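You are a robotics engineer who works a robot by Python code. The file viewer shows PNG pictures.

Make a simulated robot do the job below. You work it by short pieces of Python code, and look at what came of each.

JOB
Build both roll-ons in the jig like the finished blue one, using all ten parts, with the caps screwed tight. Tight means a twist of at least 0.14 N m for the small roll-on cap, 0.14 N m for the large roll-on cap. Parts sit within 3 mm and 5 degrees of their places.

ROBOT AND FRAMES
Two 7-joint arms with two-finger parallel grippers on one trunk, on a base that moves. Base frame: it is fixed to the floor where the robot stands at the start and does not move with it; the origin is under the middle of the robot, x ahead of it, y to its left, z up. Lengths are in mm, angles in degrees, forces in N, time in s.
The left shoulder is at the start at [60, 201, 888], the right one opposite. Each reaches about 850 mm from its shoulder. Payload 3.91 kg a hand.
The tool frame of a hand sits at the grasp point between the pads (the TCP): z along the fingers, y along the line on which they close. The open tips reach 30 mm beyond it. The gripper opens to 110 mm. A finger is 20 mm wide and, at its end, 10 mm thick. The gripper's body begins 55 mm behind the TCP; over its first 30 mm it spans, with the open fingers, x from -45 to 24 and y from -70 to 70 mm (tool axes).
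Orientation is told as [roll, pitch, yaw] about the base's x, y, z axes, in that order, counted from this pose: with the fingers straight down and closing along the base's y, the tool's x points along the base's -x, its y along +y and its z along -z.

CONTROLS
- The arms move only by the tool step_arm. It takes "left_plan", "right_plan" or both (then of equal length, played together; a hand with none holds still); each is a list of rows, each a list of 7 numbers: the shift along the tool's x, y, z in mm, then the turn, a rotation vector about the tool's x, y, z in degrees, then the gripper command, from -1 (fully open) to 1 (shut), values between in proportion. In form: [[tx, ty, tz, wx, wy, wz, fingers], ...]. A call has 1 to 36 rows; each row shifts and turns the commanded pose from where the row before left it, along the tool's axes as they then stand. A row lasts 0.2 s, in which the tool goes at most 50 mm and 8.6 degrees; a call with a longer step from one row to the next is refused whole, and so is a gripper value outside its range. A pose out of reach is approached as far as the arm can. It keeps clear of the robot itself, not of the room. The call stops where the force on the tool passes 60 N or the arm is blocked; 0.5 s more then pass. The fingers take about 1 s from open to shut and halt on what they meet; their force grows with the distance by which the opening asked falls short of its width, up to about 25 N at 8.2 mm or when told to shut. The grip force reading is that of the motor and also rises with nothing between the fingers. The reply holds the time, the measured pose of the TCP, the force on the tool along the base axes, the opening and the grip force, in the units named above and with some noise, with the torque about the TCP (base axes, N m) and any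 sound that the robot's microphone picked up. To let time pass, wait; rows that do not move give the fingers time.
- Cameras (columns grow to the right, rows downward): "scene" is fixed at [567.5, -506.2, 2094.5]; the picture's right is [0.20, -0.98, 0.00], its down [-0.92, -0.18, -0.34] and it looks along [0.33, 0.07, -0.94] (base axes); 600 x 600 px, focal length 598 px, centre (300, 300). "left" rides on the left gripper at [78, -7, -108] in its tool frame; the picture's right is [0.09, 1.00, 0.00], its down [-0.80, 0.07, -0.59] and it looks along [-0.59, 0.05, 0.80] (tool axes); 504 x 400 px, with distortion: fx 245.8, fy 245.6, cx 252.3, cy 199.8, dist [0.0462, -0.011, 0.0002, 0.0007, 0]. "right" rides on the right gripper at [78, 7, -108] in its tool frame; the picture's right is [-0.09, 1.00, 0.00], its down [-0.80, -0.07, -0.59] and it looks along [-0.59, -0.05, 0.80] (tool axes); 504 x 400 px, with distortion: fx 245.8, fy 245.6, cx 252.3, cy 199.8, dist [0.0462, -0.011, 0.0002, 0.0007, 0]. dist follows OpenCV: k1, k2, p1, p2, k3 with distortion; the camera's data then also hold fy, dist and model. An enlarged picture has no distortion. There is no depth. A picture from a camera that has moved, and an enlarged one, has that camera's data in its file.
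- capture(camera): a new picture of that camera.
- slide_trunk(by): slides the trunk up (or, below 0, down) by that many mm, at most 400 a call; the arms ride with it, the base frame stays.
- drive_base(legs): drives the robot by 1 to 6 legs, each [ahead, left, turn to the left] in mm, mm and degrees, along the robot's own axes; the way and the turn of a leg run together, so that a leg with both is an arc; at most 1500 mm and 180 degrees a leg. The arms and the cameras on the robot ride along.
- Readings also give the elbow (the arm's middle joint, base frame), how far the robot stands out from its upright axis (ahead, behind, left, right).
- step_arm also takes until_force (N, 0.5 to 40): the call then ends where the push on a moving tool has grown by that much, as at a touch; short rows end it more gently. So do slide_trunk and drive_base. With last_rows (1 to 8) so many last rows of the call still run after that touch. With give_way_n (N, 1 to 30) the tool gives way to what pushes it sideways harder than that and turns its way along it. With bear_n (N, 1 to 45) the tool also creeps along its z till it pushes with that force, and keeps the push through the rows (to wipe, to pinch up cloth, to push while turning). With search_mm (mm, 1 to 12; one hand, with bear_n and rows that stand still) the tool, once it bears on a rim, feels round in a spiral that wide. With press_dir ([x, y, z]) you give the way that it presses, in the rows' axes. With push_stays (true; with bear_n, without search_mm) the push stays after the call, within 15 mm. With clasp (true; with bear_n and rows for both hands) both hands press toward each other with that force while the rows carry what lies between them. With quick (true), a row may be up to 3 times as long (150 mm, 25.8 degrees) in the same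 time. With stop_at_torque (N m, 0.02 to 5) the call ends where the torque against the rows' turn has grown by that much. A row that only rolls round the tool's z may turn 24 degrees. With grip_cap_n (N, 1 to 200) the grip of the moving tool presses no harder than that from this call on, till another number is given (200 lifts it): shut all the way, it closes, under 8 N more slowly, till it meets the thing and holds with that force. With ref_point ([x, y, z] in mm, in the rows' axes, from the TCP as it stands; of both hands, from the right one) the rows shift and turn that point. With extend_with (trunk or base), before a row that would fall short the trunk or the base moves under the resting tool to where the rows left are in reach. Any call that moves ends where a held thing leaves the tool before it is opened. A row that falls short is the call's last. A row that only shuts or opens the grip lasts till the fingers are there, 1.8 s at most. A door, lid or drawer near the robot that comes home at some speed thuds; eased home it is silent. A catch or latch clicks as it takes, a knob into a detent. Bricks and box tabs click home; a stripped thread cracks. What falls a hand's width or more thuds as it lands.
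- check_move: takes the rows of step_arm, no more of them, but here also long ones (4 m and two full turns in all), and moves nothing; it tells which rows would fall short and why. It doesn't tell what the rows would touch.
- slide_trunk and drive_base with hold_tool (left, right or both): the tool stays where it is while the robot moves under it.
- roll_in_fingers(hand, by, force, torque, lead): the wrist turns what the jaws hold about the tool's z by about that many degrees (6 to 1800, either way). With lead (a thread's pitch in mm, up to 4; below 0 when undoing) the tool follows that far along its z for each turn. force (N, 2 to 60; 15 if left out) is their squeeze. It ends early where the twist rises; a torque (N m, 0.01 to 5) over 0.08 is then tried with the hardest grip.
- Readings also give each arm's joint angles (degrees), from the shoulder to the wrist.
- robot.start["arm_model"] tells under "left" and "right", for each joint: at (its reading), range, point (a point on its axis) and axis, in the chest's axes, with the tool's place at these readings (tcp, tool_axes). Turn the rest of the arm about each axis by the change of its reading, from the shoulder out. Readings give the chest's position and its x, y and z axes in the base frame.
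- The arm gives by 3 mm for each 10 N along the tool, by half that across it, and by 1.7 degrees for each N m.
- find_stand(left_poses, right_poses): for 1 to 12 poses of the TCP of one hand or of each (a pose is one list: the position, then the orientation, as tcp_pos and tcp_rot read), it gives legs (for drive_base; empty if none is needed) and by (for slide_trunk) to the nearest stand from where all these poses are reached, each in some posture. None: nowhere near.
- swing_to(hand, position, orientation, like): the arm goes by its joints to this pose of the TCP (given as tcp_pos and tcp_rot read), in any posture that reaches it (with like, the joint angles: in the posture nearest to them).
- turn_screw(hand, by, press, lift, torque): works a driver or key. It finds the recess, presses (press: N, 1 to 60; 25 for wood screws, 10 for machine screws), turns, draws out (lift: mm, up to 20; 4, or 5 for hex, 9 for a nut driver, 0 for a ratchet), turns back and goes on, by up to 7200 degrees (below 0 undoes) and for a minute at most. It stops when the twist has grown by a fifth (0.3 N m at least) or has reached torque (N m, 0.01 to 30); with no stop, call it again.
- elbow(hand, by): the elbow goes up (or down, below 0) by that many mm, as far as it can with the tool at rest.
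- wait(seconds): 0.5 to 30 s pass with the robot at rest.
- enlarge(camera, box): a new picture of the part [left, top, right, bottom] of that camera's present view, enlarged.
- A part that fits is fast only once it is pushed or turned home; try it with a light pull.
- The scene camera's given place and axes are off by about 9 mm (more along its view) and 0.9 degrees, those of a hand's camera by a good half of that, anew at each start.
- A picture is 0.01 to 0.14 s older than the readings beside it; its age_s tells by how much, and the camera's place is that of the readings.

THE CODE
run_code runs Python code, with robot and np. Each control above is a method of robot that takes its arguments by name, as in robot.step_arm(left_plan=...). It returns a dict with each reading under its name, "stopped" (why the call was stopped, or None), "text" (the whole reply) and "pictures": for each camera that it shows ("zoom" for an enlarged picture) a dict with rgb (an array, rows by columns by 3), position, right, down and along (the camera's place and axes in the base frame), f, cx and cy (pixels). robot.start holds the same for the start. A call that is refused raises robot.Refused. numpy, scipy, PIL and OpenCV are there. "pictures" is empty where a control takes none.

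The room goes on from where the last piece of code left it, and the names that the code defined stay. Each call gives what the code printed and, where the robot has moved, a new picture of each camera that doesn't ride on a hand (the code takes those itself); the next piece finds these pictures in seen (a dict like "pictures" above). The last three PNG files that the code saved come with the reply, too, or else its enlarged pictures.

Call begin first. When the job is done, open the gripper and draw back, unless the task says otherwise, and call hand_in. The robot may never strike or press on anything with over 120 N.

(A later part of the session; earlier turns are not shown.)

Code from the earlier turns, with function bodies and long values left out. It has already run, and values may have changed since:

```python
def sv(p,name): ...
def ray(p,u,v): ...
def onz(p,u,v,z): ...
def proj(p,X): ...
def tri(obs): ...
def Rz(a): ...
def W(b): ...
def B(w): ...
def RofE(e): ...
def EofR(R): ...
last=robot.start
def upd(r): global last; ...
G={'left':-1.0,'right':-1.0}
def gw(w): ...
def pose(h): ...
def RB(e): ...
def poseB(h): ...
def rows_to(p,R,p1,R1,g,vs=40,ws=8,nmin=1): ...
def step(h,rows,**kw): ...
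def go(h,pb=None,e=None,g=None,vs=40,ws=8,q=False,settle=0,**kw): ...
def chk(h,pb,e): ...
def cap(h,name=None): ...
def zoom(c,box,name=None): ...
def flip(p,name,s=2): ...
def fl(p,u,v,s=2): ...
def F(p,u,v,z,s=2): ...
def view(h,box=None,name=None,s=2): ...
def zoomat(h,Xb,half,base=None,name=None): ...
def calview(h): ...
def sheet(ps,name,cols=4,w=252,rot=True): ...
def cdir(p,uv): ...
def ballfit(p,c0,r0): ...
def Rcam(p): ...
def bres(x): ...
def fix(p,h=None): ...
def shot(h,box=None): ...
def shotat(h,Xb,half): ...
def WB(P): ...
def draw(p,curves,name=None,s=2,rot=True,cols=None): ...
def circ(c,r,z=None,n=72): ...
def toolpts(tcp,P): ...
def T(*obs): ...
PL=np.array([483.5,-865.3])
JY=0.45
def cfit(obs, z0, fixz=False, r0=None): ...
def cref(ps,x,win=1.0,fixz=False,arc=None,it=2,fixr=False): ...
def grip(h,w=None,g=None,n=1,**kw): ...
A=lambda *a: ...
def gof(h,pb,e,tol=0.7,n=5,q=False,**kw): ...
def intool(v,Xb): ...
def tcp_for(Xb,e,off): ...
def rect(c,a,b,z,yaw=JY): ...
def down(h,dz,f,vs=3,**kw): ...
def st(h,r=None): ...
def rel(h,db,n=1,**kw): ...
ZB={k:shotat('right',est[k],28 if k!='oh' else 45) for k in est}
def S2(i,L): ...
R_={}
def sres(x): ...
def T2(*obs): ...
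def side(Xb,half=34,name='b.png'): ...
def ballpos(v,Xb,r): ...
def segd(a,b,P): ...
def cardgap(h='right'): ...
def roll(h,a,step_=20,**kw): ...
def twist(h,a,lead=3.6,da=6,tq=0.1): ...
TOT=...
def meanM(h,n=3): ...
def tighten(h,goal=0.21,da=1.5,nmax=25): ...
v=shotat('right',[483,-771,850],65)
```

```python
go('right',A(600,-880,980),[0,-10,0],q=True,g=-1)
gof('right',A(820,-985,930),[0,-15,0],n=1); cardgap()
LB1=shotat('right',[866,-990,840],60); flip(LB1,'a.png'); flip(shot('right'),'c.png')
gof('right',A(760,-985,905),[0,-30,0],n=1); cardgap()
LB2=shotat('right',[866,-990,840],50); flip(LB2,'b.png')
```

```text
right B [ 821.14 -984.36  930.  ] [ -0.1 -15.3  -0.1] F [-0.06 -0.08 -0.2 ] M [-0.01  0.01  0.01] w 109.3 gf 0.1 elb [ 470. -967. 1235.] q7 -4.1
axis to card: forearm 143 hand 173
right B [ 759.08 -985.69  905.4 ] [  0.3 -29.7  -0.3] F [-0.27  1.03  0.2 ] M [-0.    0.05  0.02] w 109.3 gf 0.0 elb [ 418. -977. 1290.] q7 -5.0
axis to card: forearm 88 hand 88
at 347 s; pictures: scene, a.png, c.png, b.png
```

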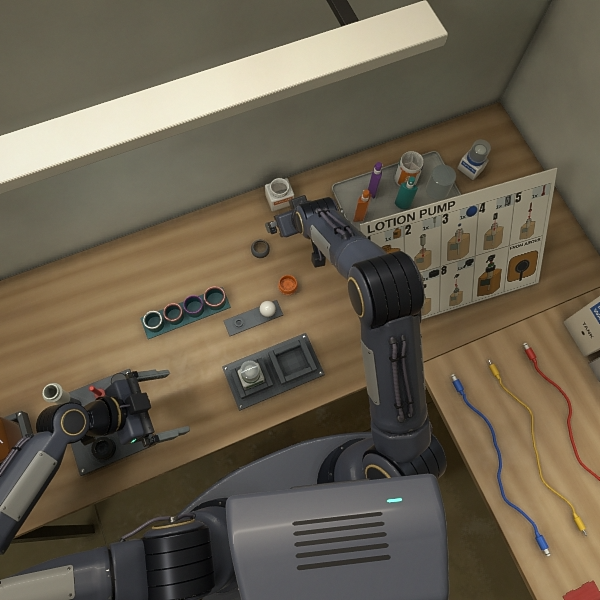

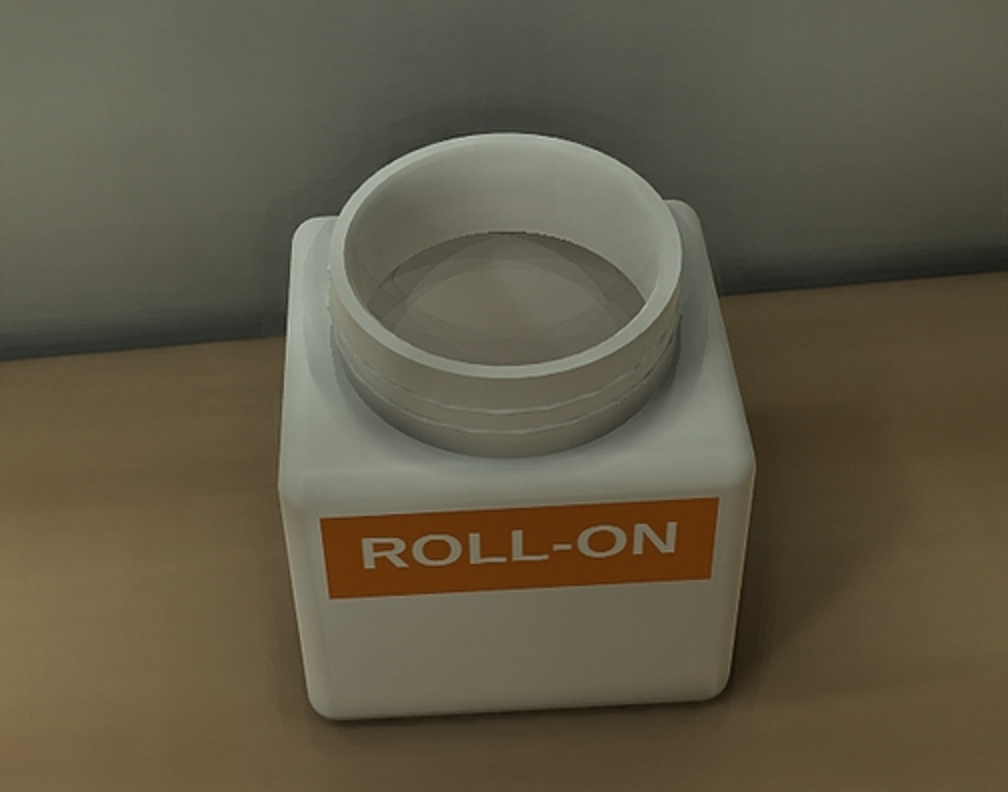

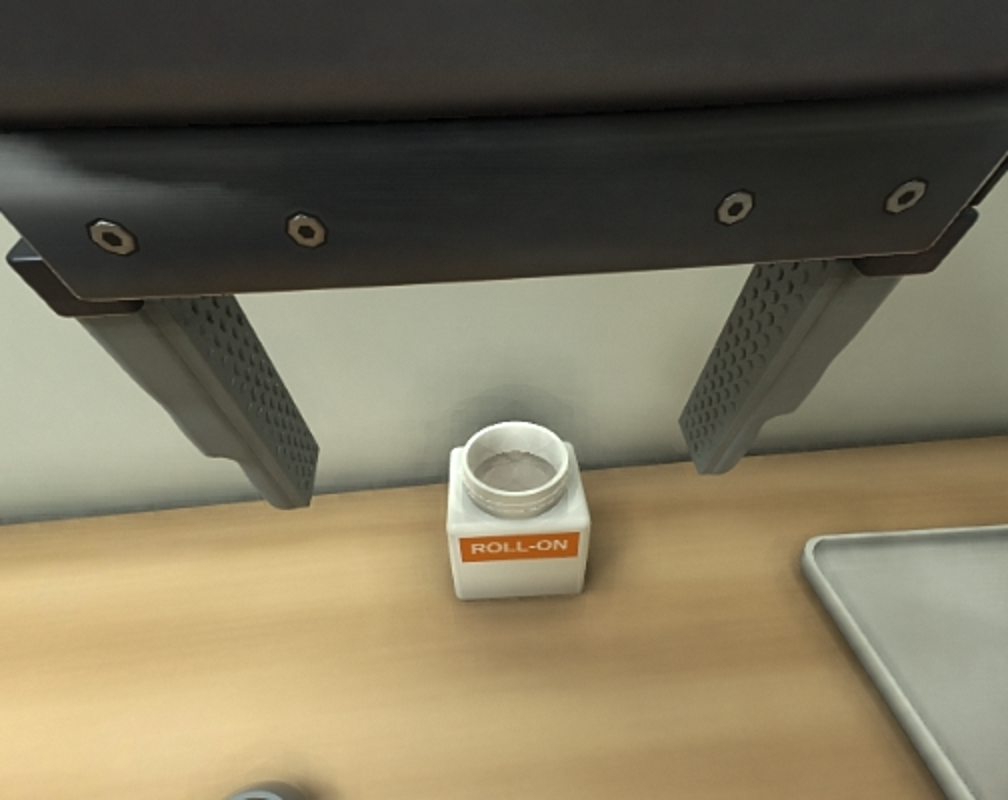

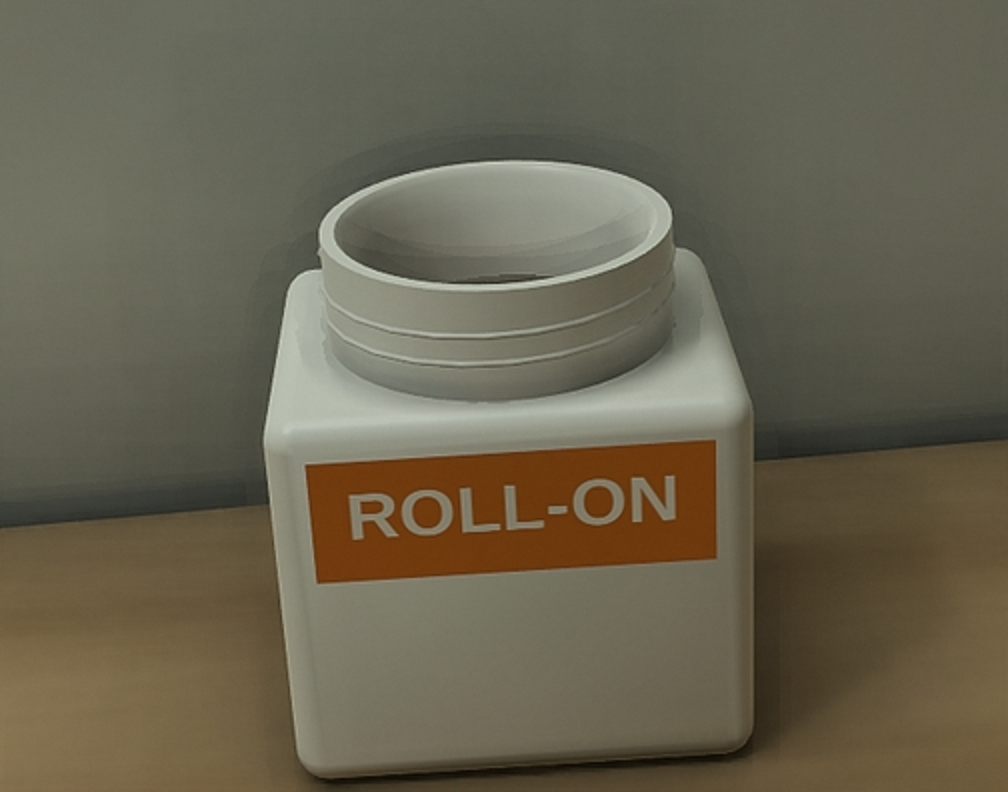

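```python
x,e=cfit([(LB1,[(329,255),(505,132),(682,245),(510,378)]),(LB2,[(320,236),(510,160),(673,214),(490,291)])],860); print('outer',x,e)
lb=cref([LB1,LB2],x,0.5)[0]; print(lb)
a=T((LB1,320,519),(LB2,305,465)); b=T((LB1,719,498),(LB2,716,439)); print(a,b)
zl=(a[0][2]+b[0][2])/2
for p,q in [(LB1,[(320,519),(719,498)]),(LB2,[(305,465),(716,439)]),]:
    a_,b_=F(p,*q[0],zl),F(p,*q[1],zl); print(a_,b_,np.degrees(np.arctan2(b_[0]-a_[0],a_[1]-b_[1])))
a_,b_=F(LB1,335,720,797.5),F(LB1,705,700,797.5); print(a_,b_,np.degrees(np.arctan2(b_[0]-a_[0],a_[1]-b_[1])))
print('neck base',T((LB1,510,456),(LB2,495,400)),'wall',F(LB1,100,354,797),F(LB1,900,280,797))
chk('right',[860,-990,862],[0,-15,-2])
```

```text
outer [ 871.84 -990.96  861.55   21.8 ] 0.55
[ 871.92 -991.14  861.38   21.74]
(array([ 847.54, -966.2 ,  842.93]), 0.39) (array([  845.39, -1013.17,   842.95]), 0.39)
[ 847.54 -966.58  842.94] [  845.41 -1013.56   842.94] -2.599109093300336
[ 847.53 -965.81  842.94] [  845.32 -1012.77   842.94] -2.688537250787293
[ 849.77 -964.93  797.5 ] [  847.46 -1015.02   797.5 ] -2.6346680352109804
neck base (array([ 850.31, -988.72,  847.8 ]), 0.67) wall [ 921.7  -926.79  797.  ] [  923.36 -1065.25   797.  ]
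every row is in reach
at 347 s; pictures: scene
```

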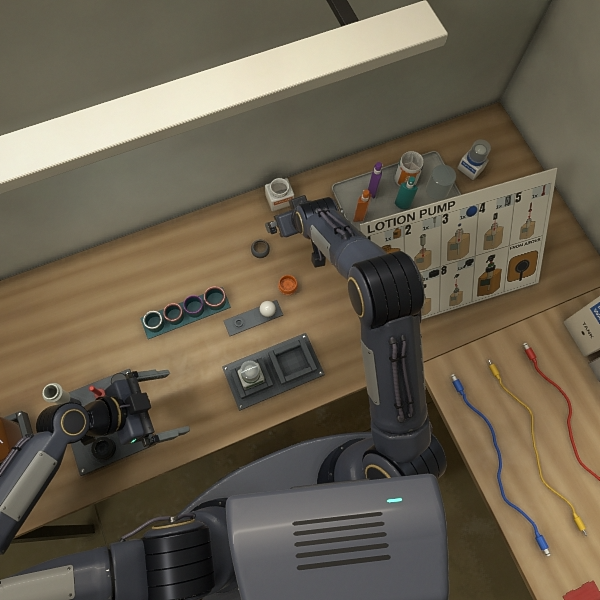

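```python
eL=[0,-18,-2.6]; zt_=B(RB(eL)[:,2]); yt_=B(RB(eL)[:,1])
tg=A(871.3,-991.1,835.5)-24*zt_+1.8*yt_; print(tg)
go('right',A(800,-985,925),[0,-22,-2.6],q=True,g=gw(84))
gof('right',tg-45*zt_,eL,vs=20); cardgap()
v=shot('right'); draw(v,[circ(lb,lb[3])],'a.png');
```

```text
[ 863.97 -988.97  858.33]
right B [ 850.68 -988.13  901.3 ] [ -0.4 -18.2  -2.4] F [ 0.41 -0.64  0.4 ] M [-0.01 -0.01  0.01] w 83.7 gf 0.0 elb [ 492. -963. 1200.] q7 -2.6
axis to card: forearm 127 hand 183
at 352 s; pictures: scene, a.png
```

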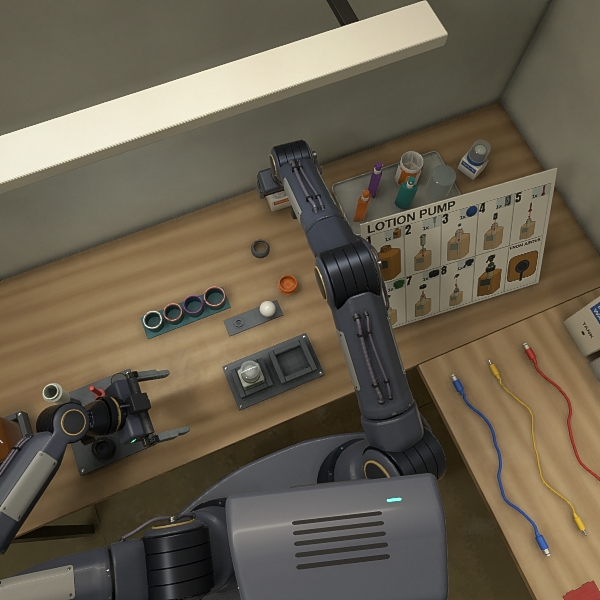

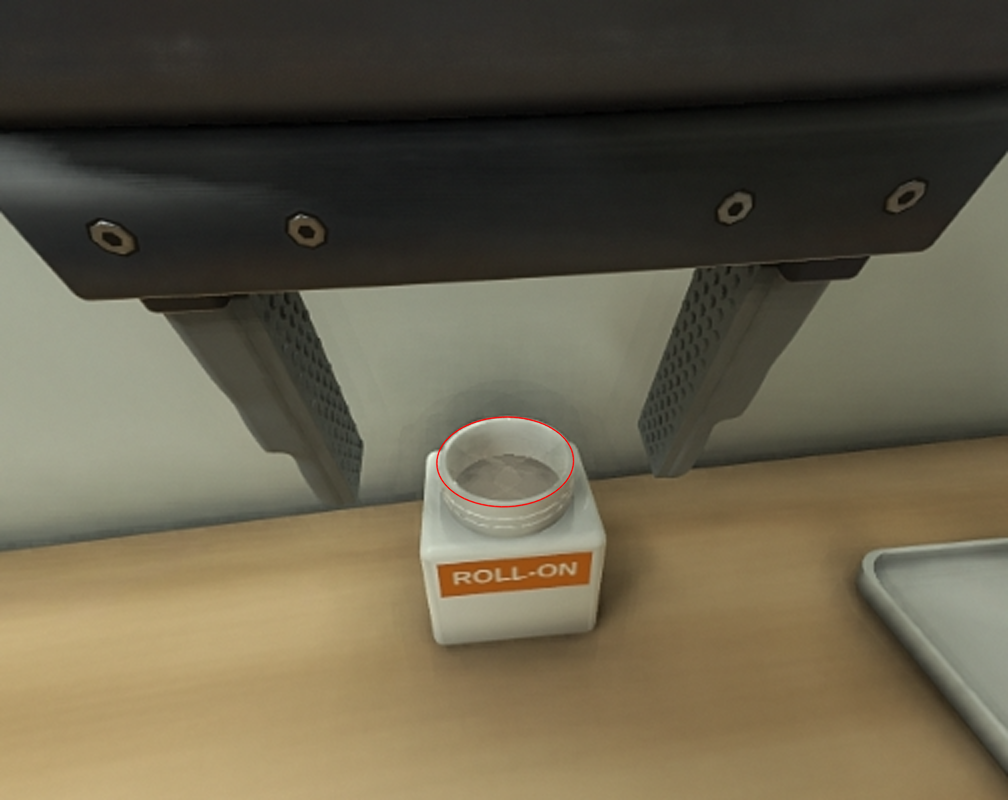

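```python
r=gof('right',tg,eL,vs=12,until_force=4); cardgap()
if not r['stopped']:
    grip('right',g=1,grip_cap_n=200); grip('right',g=1,n=2)
    gpL=pose('right'); gB=poseB('right')[0]
    v0=shot('right',[150,50,360,215]); flip(v0,'a.png')
    rel('right',[-3,0,20],n=2)
    rel('right',[-50,0,60],n=4)
    v=shot('right',[150,50,360,215]); flip(v,'b.png'); VB=v
    chk('right',[476,-863,864],[0,-18,JY])
```

```text
right B [ 863.04 -989.83  859.1 ] [  0.  -17.8  -2.5] F [ 0.17 -0.11  0.6 ] M [ 0.01 -0.01 -0.05] w 83.7 gf 0.0 elb [ 510. -967. 1166.] q7 -2.9
axis to card: forearm 107 hand 190
right B [ 863.57 -989.22  858.3 ] [  0.  -17.7  -2.8] F [ 0.25 -0.17  0.  ] M [0.   0.   0.01] w 57.0 gf 25.3 elb [ 508. -962. 1162.] q7 -2.3
right B [ 863.65 -989.28  858.4 ] [  0.  -17.7  -2.8] F [0.11 0.53 0.5 ] M [-0.01  0.01 -0.02] w 57.0 gf 24.8 elb [ 508. -962. 1162.] q7 -2.3
right B [ 860.12 -986.65  876.9 ] [  0.  -17.7  -2.8] F [-1.   -0.77 -0.2 ] M [-0.04 -0.02 -0.01] w 57.0 gf 24.8 elb [ 504. -962. 1179.] q7 -2.1
right B [ 809.18 -989.57  937.6 ] [  0.  -17.7  -2.8] F [-0.42 -0.08  0.6 ] M [ 0.02 -0.03 -0.03] w 57.0 gf 25.0 elb [ 459. -966. 1251.] q7 -2.0
every row is in reach
at 362 s; pictures: scene, a.png, b.png
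```

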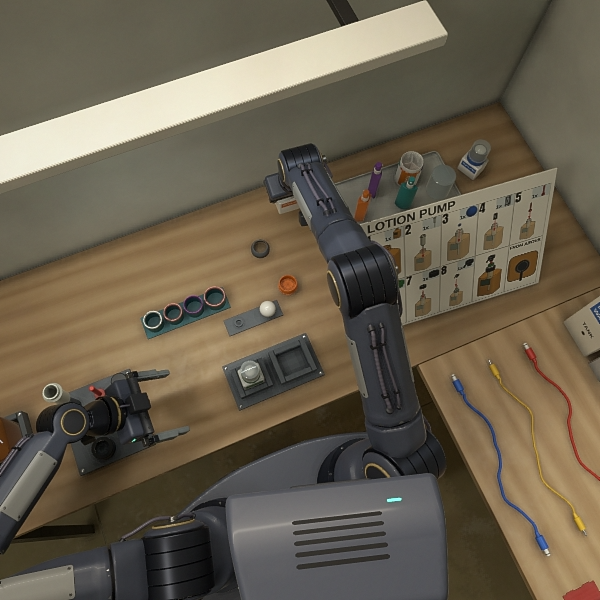

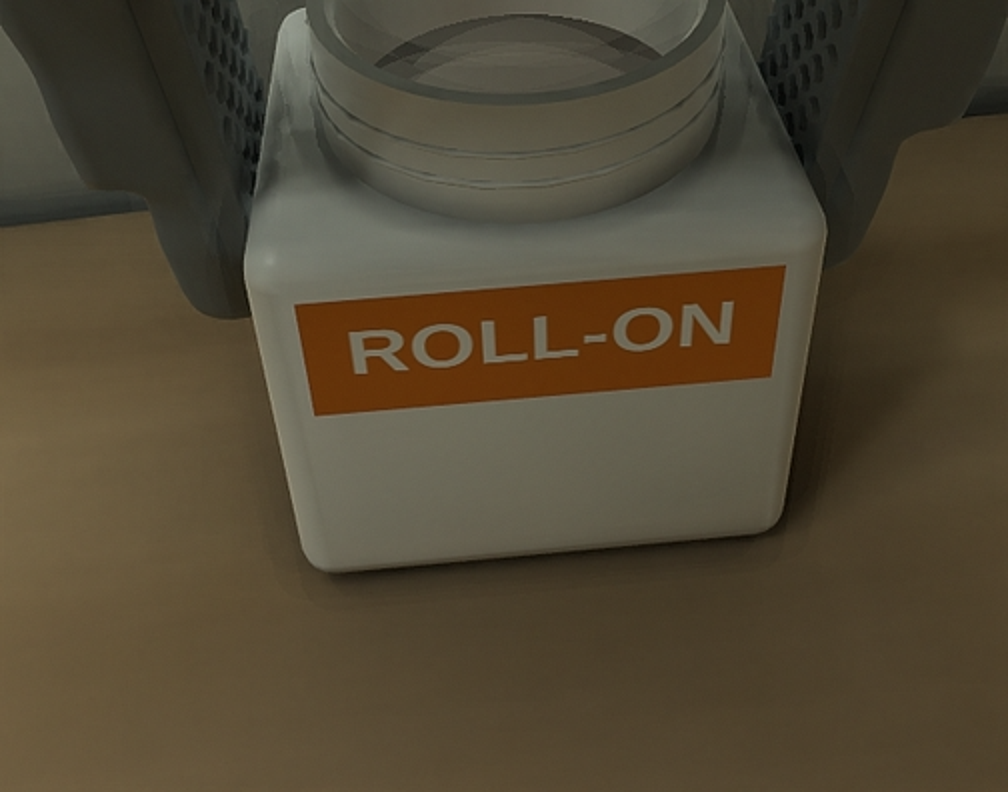

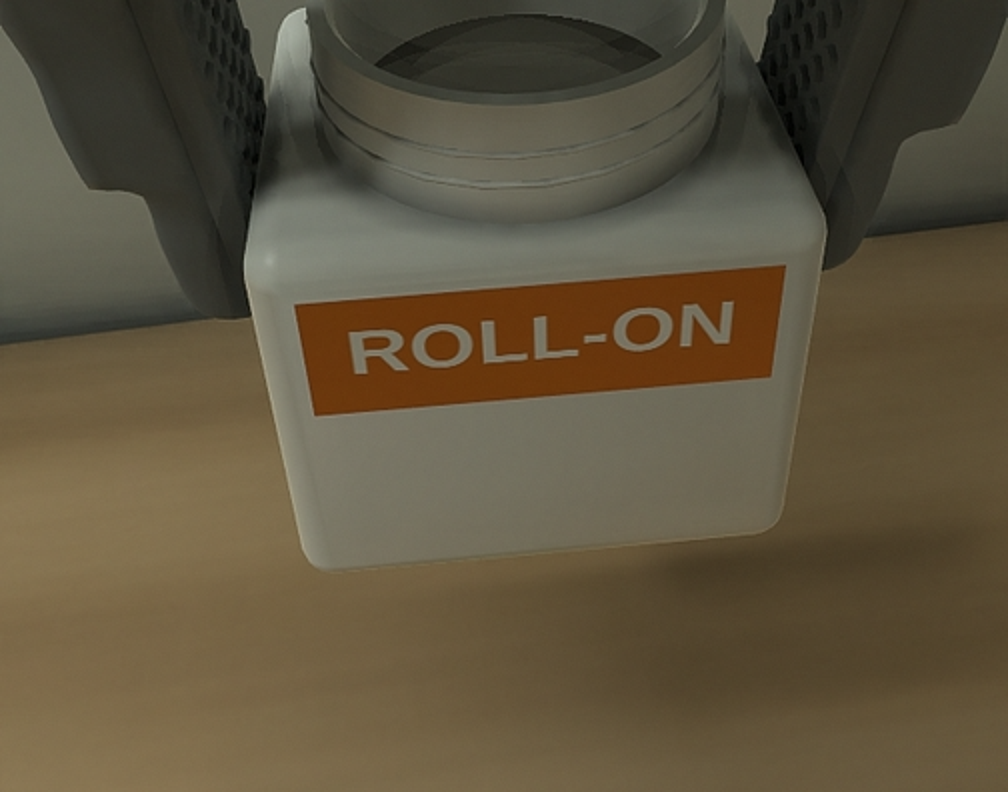

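```python
go('left',A(476,-590,990),[0,-48,-90],vs=25,q=True)
go('left',A(565,-670,990),[0,-48,-113],vs=25,q=True)
go('left',A(565,-670,925),[0,-48,-113],vs=20,settle=1,until_force=8)
eP=[0,-17.7,JY-0.1]
go('right',A(700,-900,960),eP,q=True)
go('right',A(480,-868,950),eP,q=True)
gof('right',A(475,-863.6,893),eP,vs=15,until_force=5)
v=shot('right',[150,40,360,205]); draw(v,[rect(PL,73.6,82.1,822)],'a.png')
vl=side([483,-865,835],half=40)
```

```text
left B [ 549.2  -654.86  981.4 ] [   0.1  -48.3 -108.5] F [-0.62 -0.91 -0.2 ] M [-0.02 -0.01 -0.01] w 110.1 gf 0.1 elb [ 396. -278. 1065.] q7 -61.5
   >> ['left hand out of reach, approached as far as the arm can: row 1 (row 1: joint 1 at its end (1 is at the shoulder); short by 9.0 mm and 1.0 degrees)']
right B [ 474.96 -863.64  894.  ] [ -0.1 -18.    0.4] F [-0.86 -0.38 -0.3 ] M [ 0.03 -0.03 -0.01] w 57.0 gf 24.6 elb [ 270. -904. 1362.] q7 36.4
at 371 s; pictures: scene, a.png, b.png
```

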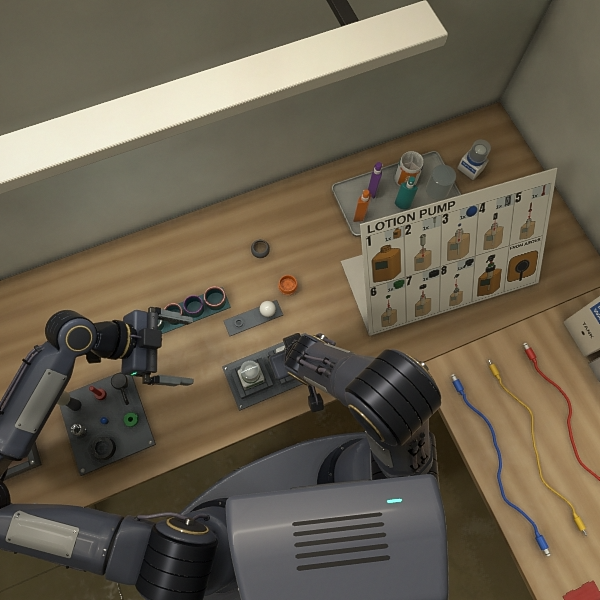

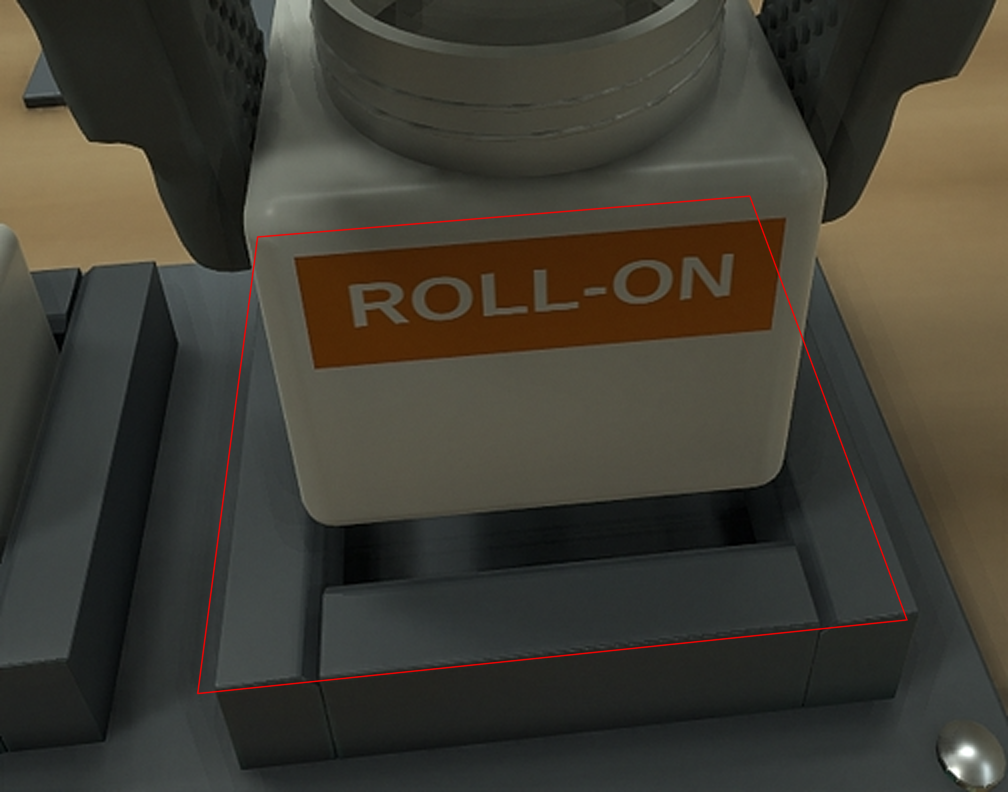

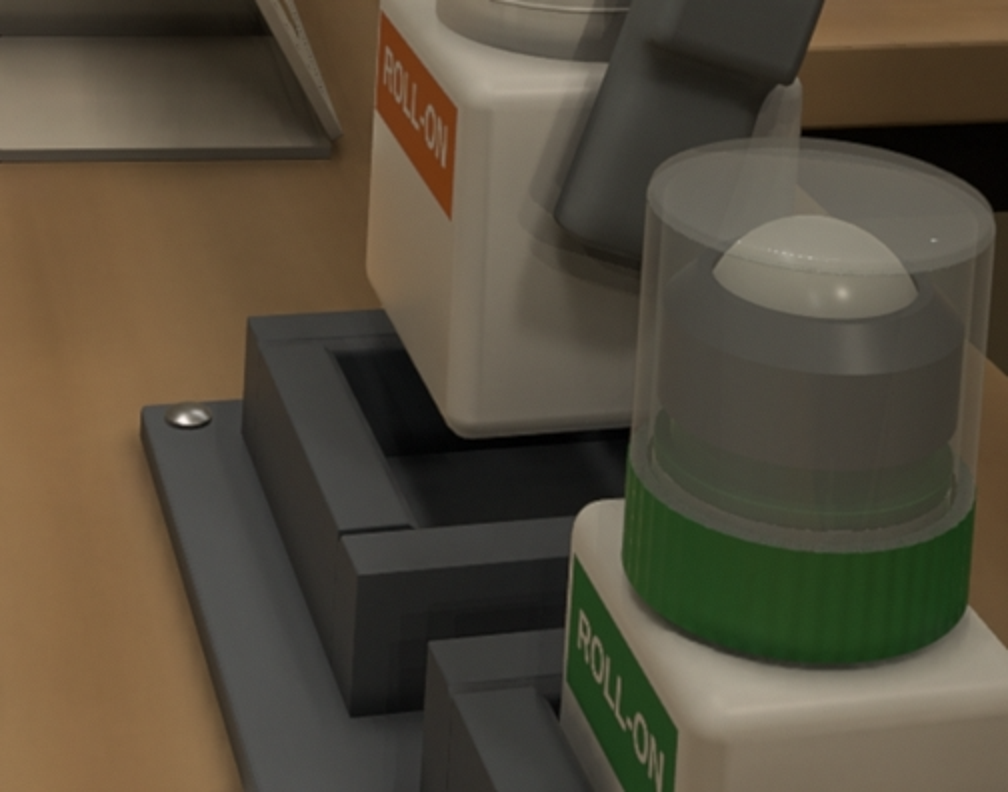

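```python
dz=poseB('right')[0][2]-gB[2]
a_,b_=F(v,295,257,842.94+dz),F(v,786,218,842.94+dz); print('label',a_,b_,np.degrees(np.arctan2(b_[0]-a_[0],a_[1]-b_[1])))
c1,c2=F(v,216,688,822),F(v,917,611,822); print('pocket',c1,c2,np.degrees(np.arctan2(c2[0]-c1[0],c1[1]-c2[1])))
bc=(a_+b_)/2+Rz(JY)@[25.3,0,0]; pc=(c1+c2)/2+Rz(JY)@[36.8,0,0]; print(bc,pc)
d=pc-bc; rel('right',[d[0],d[1],-6],n=2)
v=shot('right',[150,40,360,205]); flip(v,'a.png')
vl=side([483,-865,825],half=40)
```

```text
label [ 456.53 -842.37  878.54] [ 456.58 -889.37  878.54] 0.05948197613934178
pocket [ 446.75 -826.62  822.  ] [ 447.9  -908.23  822.  ] 0.806971646406476
[ 481.86 -865.67  878.54] [ 484.12 -867.13  822.  ]
right B [ 476.94 -865.71  887.2 ] [  0.  -18.    0.4] F [ 0.02 -0.86 -0.8 ] M [-0.01  0.01 -0.04] w 57.0 gf 24.7 elb [ 275. -897. 1362.] q7 35.9
at 372 s; pictures: scene, a.png, b.png
```

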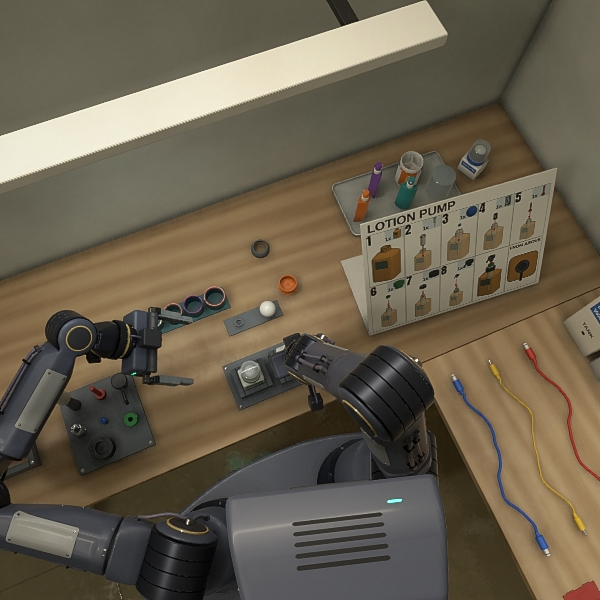

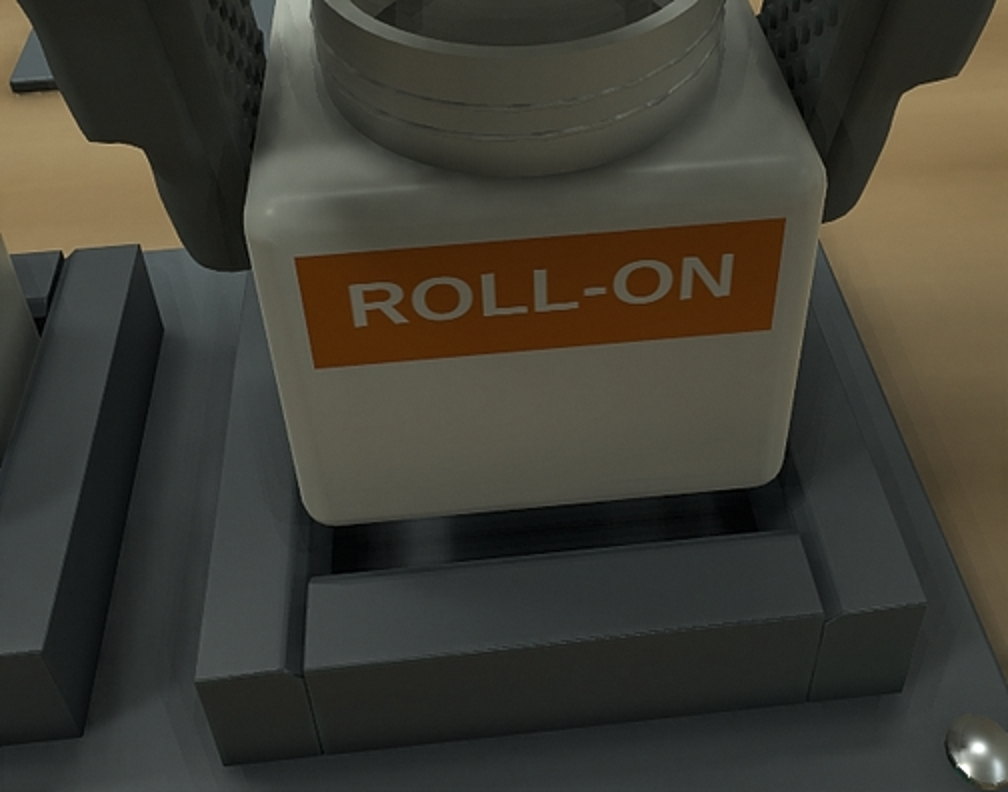

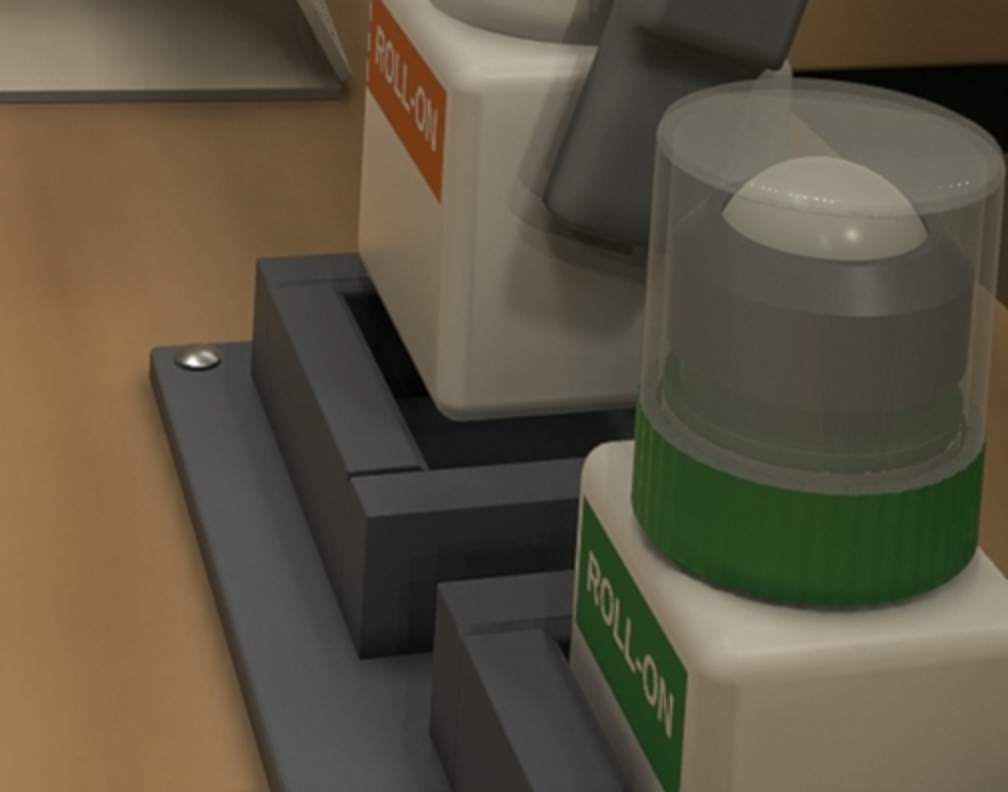

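```python
p,R=pose('right'); w=R.T@np.array([0,0,0.5]); step('right',[[0,0,0,*map(float,w),G['right']],[0,0,0,0,0,0,G['right']]])
r=down('right',28,6,vs=1.5)
v=shot('right',[150,40,360,205]); flip(v,'a.png')
vl=side([483,-865,825],half=40)
```

```text
right B [ 474.98 -865.22  864.5 ] [ -0.  -17.9   0.8] F [ 0.25 -0.17  0.1 ] M [-0.05 -0.04 -0.01] w 57.0 gf 24.4 elb [ 301. -880. 1353.] q7 35.6
   >> ["stopped in row 19 (right hand): the force on the tool changed by as much as was asked; the commanded pose now lies on the row's line, as far along as the tool got"]
at 377 s; pictures: scene, a.png, b.png
```

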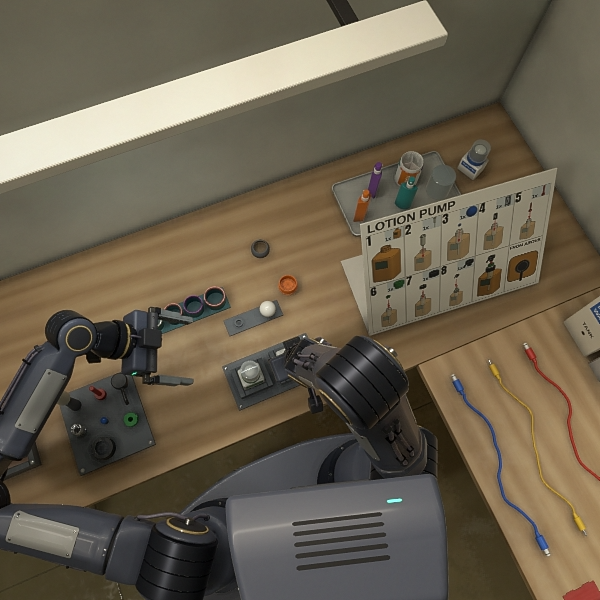

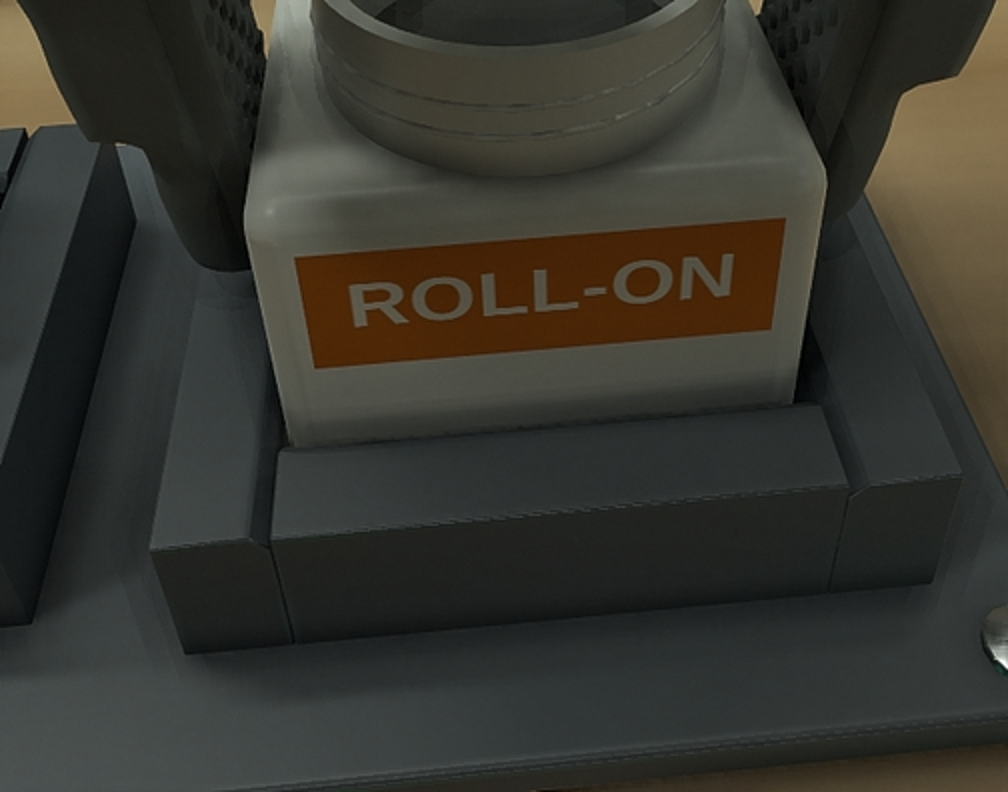

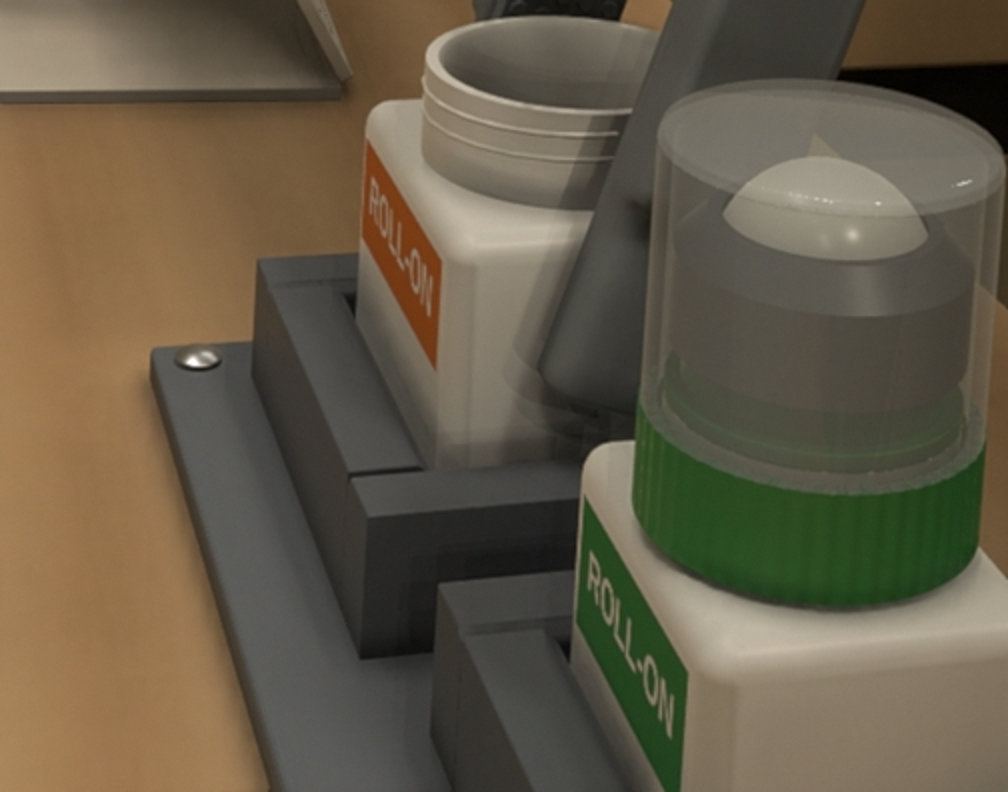

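```python
grip('right',72)
rel('right',[-10,0,35],n=3); rel('right',[10,0,50],n=3)
gof('right',A(483.5,-864,950),[0,0,0],n=2)
v=shotat('right',[483.5,-865,860],55); flip(v,'a.png'); NL=v
print(last['left_joint angles'])
r=upd(robot.elbow(hand='left',by=120)); st('left',r); print(last['left_joint angles'])
chk('left',[575,-675,925],[0,-48,-116])
```

```text
right B [ 475.95 -864.31  863.4 ] [ -0.1 -17.8   0.8] F [0.97 0.19 0.  ] M [ 0.01 -0.02 -0.01] w 71.8 gf 0.1 elb [ 301. -879. 1354.] q7 35.7
right B [ 464.02 -865.55  899.  ] [  0.  -17.8   0.8] F [-0.47  0.2  -0.3 ] M [-0.02  0.    0.01] w 71.8 gf 0.1 elb [ 258. -908. 1366.] q7 36.2
right B [ 475.03 -865.5   948.5 ] [  0.  -17.8   0.8] F [ 0.27 -0.67  0.1 ] M [-0.   -0.02 -0.01] w 71.8 gf 0.0 elb [ 219. -951. 1376.] q7 37.1
right B [ 482.08 -864.71  950.7 ] [ 0.  -0.1 -0.2] F [ 0.89 -0.12  0.7 ] M [ 0.01  0.   -0.05] w 71.8 gf 0.1 elb [ 265. -944. 1367.] q7 20.8
[-129.3, -69.3, -91.7, 101.7, -41.4, 74.6, -61.5]
left B [ 548.95 -654.7   981.3 ] [   0.   -48.4 -108.8] F [-0.19  1.33  0.  ] M [-0.03 -0.01  0.03] w 110.1 gf 0.2 elb [ 394. -276. 1078.] q7 -63.2
   >> ['left hand out of reach, approached as far as the arm can: row 1']
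[-129.5, -67.3, -93.6, 101.7, -39.4, 73.2, -63.2]
left hand would fall short: row 1 (row 1: joint 1 at its end (1 is at the shoulder); short by 62.0 mm and 8.0 degrees; another posture of the arm reaches the last pose; with extend_with the robot looks for a place from which the rows are in reach)
at 383 s; pictures: scene, a.png
```

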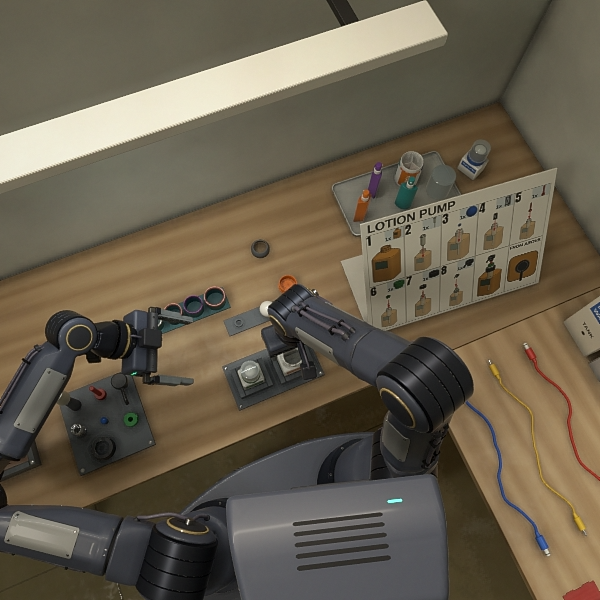

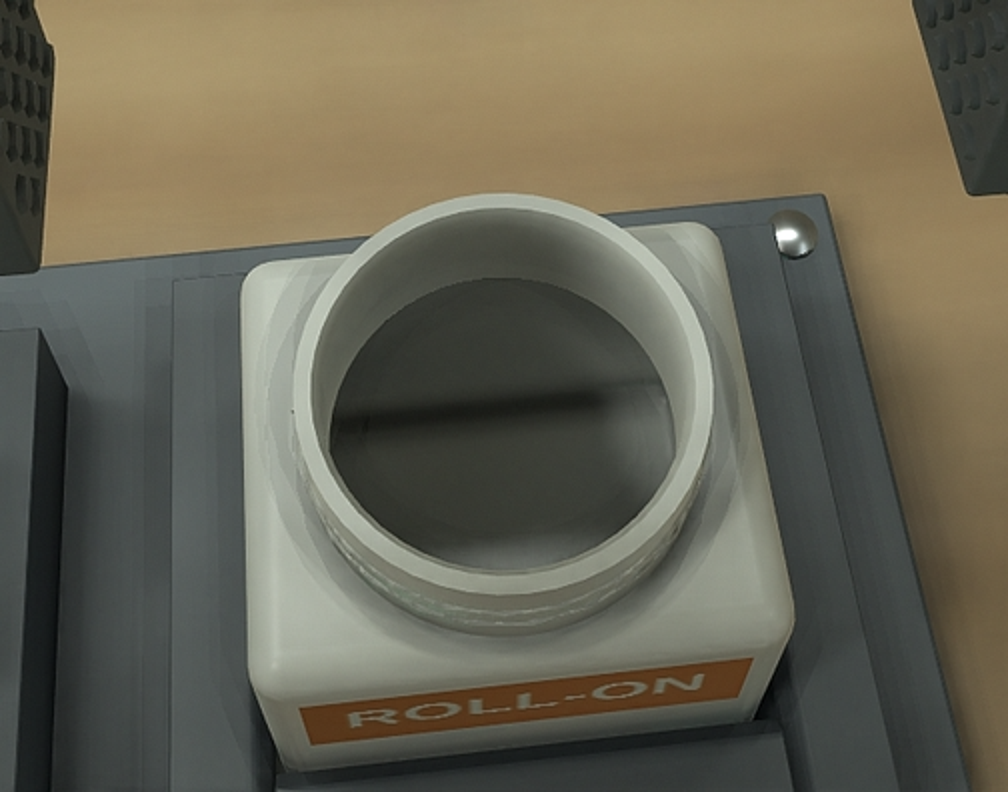

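```python
x,e=cfit([(NL,[(294,395),(500,193),(714,385),(510,594)])],867.5,fixz=True); nl=cref([NL],x,0.4,fixz=True)[0]; print(nl)
chk('left',[480,-560,1100],[0,-35,-70])
go('left',A(500,-600,1060),[0,-45,-90],vs=25); print(last['left_joint angles'])
go('left',A(480,-540,1100),[0,-25,-50],vs=25); print(last['left_joint angles'])
```

```text
[ 482.55 -865.02  867.5    21.68]
every row is in reach
left B [ 500.04 -600.24 1059.3 ] [  0.3 -44.7 -89.8] F [0.59 0.69 0.2 ] M [-0.03  0.01  0.  ] w 110.1 gf 0.0 elb [ 280. -239. 1149.] q7 -48.2
[-108.5, -51.6, -75.5, 113.4, -31.5, 68.7, -48.2]
left B [ 479.47 -541.85 1099.4 ] [ -0.3 -25.  -49.9] F [-0.14 -0.39 -0.6 ] M [-0.07  0.01  0.02] w 110.1 gf 0.0 elb [ 171. -292. 1260.] q7 -15.0
[-81.9, -29.1, -53.2, 115.9, -32.8, 70.8, -15.0]
at 386 s; pictures: scene
```

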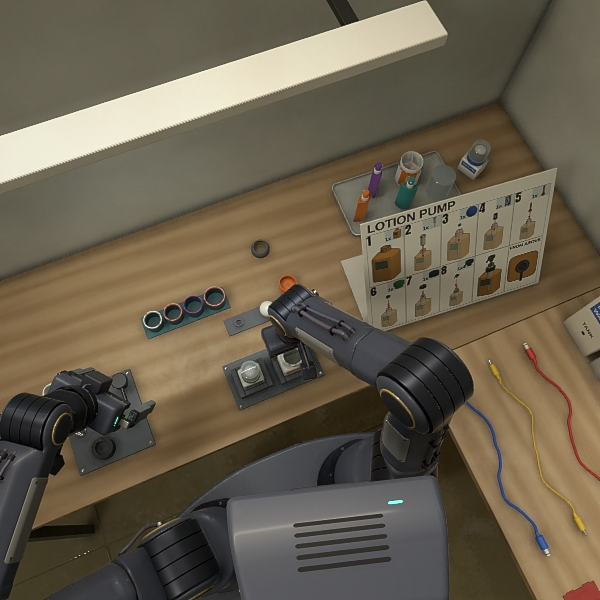

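```python
r=upd(robot.elbow(hand='left',by=120)); st('left',r); print(last['left_joint angles'])
go('left',A(575,-670,1030),[0,-42,-114],vs=25); print(last['left_joint angles'])
chk('left',[575,-675,935],[0,-45,-116])
```

```text
left B [ 479.42 -541.94 1099.5 ] [ -0.4 -24.9 -50.1] F [ 0.05 -0.28 -0.3 ] M [-0.   -0.02 -0.01] w 110.1 gf 0.1 elb [ 121. -492. 1362.] q7 -61.8
[39.5, -16.2, 34.3, 115.8, 11.5, 62.4, -61.8]
left B [ 575.   -668.29 1032.1 ] [   0.2  -42.1 -114.3] F [ 0.78 -0.28  0.2 ] M [-0.01 -0.    0.01] w 110.1 gf 0.0 elb [ 377. -379. 1268.] q7 -94.3
[23.7, 36.0, 43.8, 90.6, -1.4, 72.3, -94.3]
every row is in reach
at 391 s; pictures: scene
```

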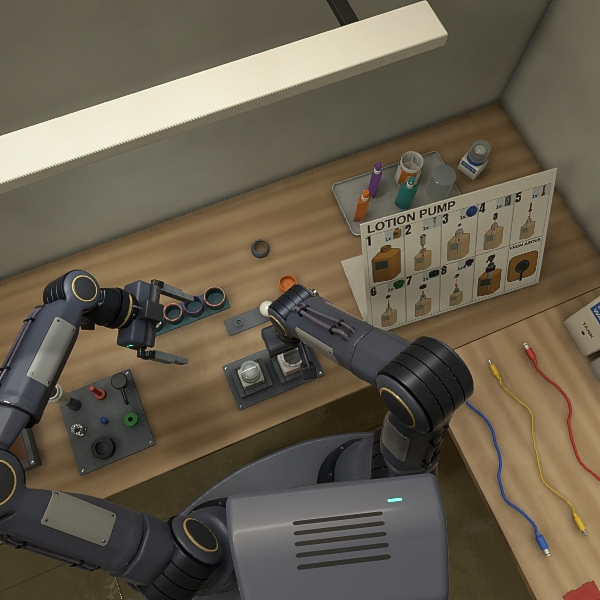

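```python
go('left',A(575,-675,930),[0,-45,-116],vs=20,settle=1,until_force=8)
oh=R_['oh'][0].copy()
print(cfit([(ZB['oh'],S2(1,[(593,280),(912,255),(740,370),(640,345),(860,332)]))],807,fixz=True))
go('right',A(600,-900,950),[0,0,0],q=True)
gof('right',A(oh[0]-1,oh[1]+1.8,885),[0,0,0],g=gw(60)); cardgap()
v=shotat('right',oh[:3],55); draw(v,[circ(oh,oh[3])],'a.png')
vl=side([483,-865,870],half=40)
```

```text
left B [ 577.72 -673.74  929.5 ] [  -0.2  -44.7 -115.7] F [-0.94  0.75 -0.2 ] M [-0.01 -0.01 -0.03] w 110.1 gf 0.1 elb [ 421. -369. 1216.] q7 -100.9
(array([ 654.64, -924.21,  807.  ,   21.41]), 0.26)
right B [ 654.63 -924.88  884.  ] [ 0.2  0.1 -0.1] F [-0.34 -0.5   0.2 ] M [ 0.03 -0.02  0.01] w 59.8 gf 0.1 elb [ 416. -926. 1296.] q7 -0.6
axis to card: forearm 146 hand 142
at 402 s; pictures: scene, a.png, b.png
```

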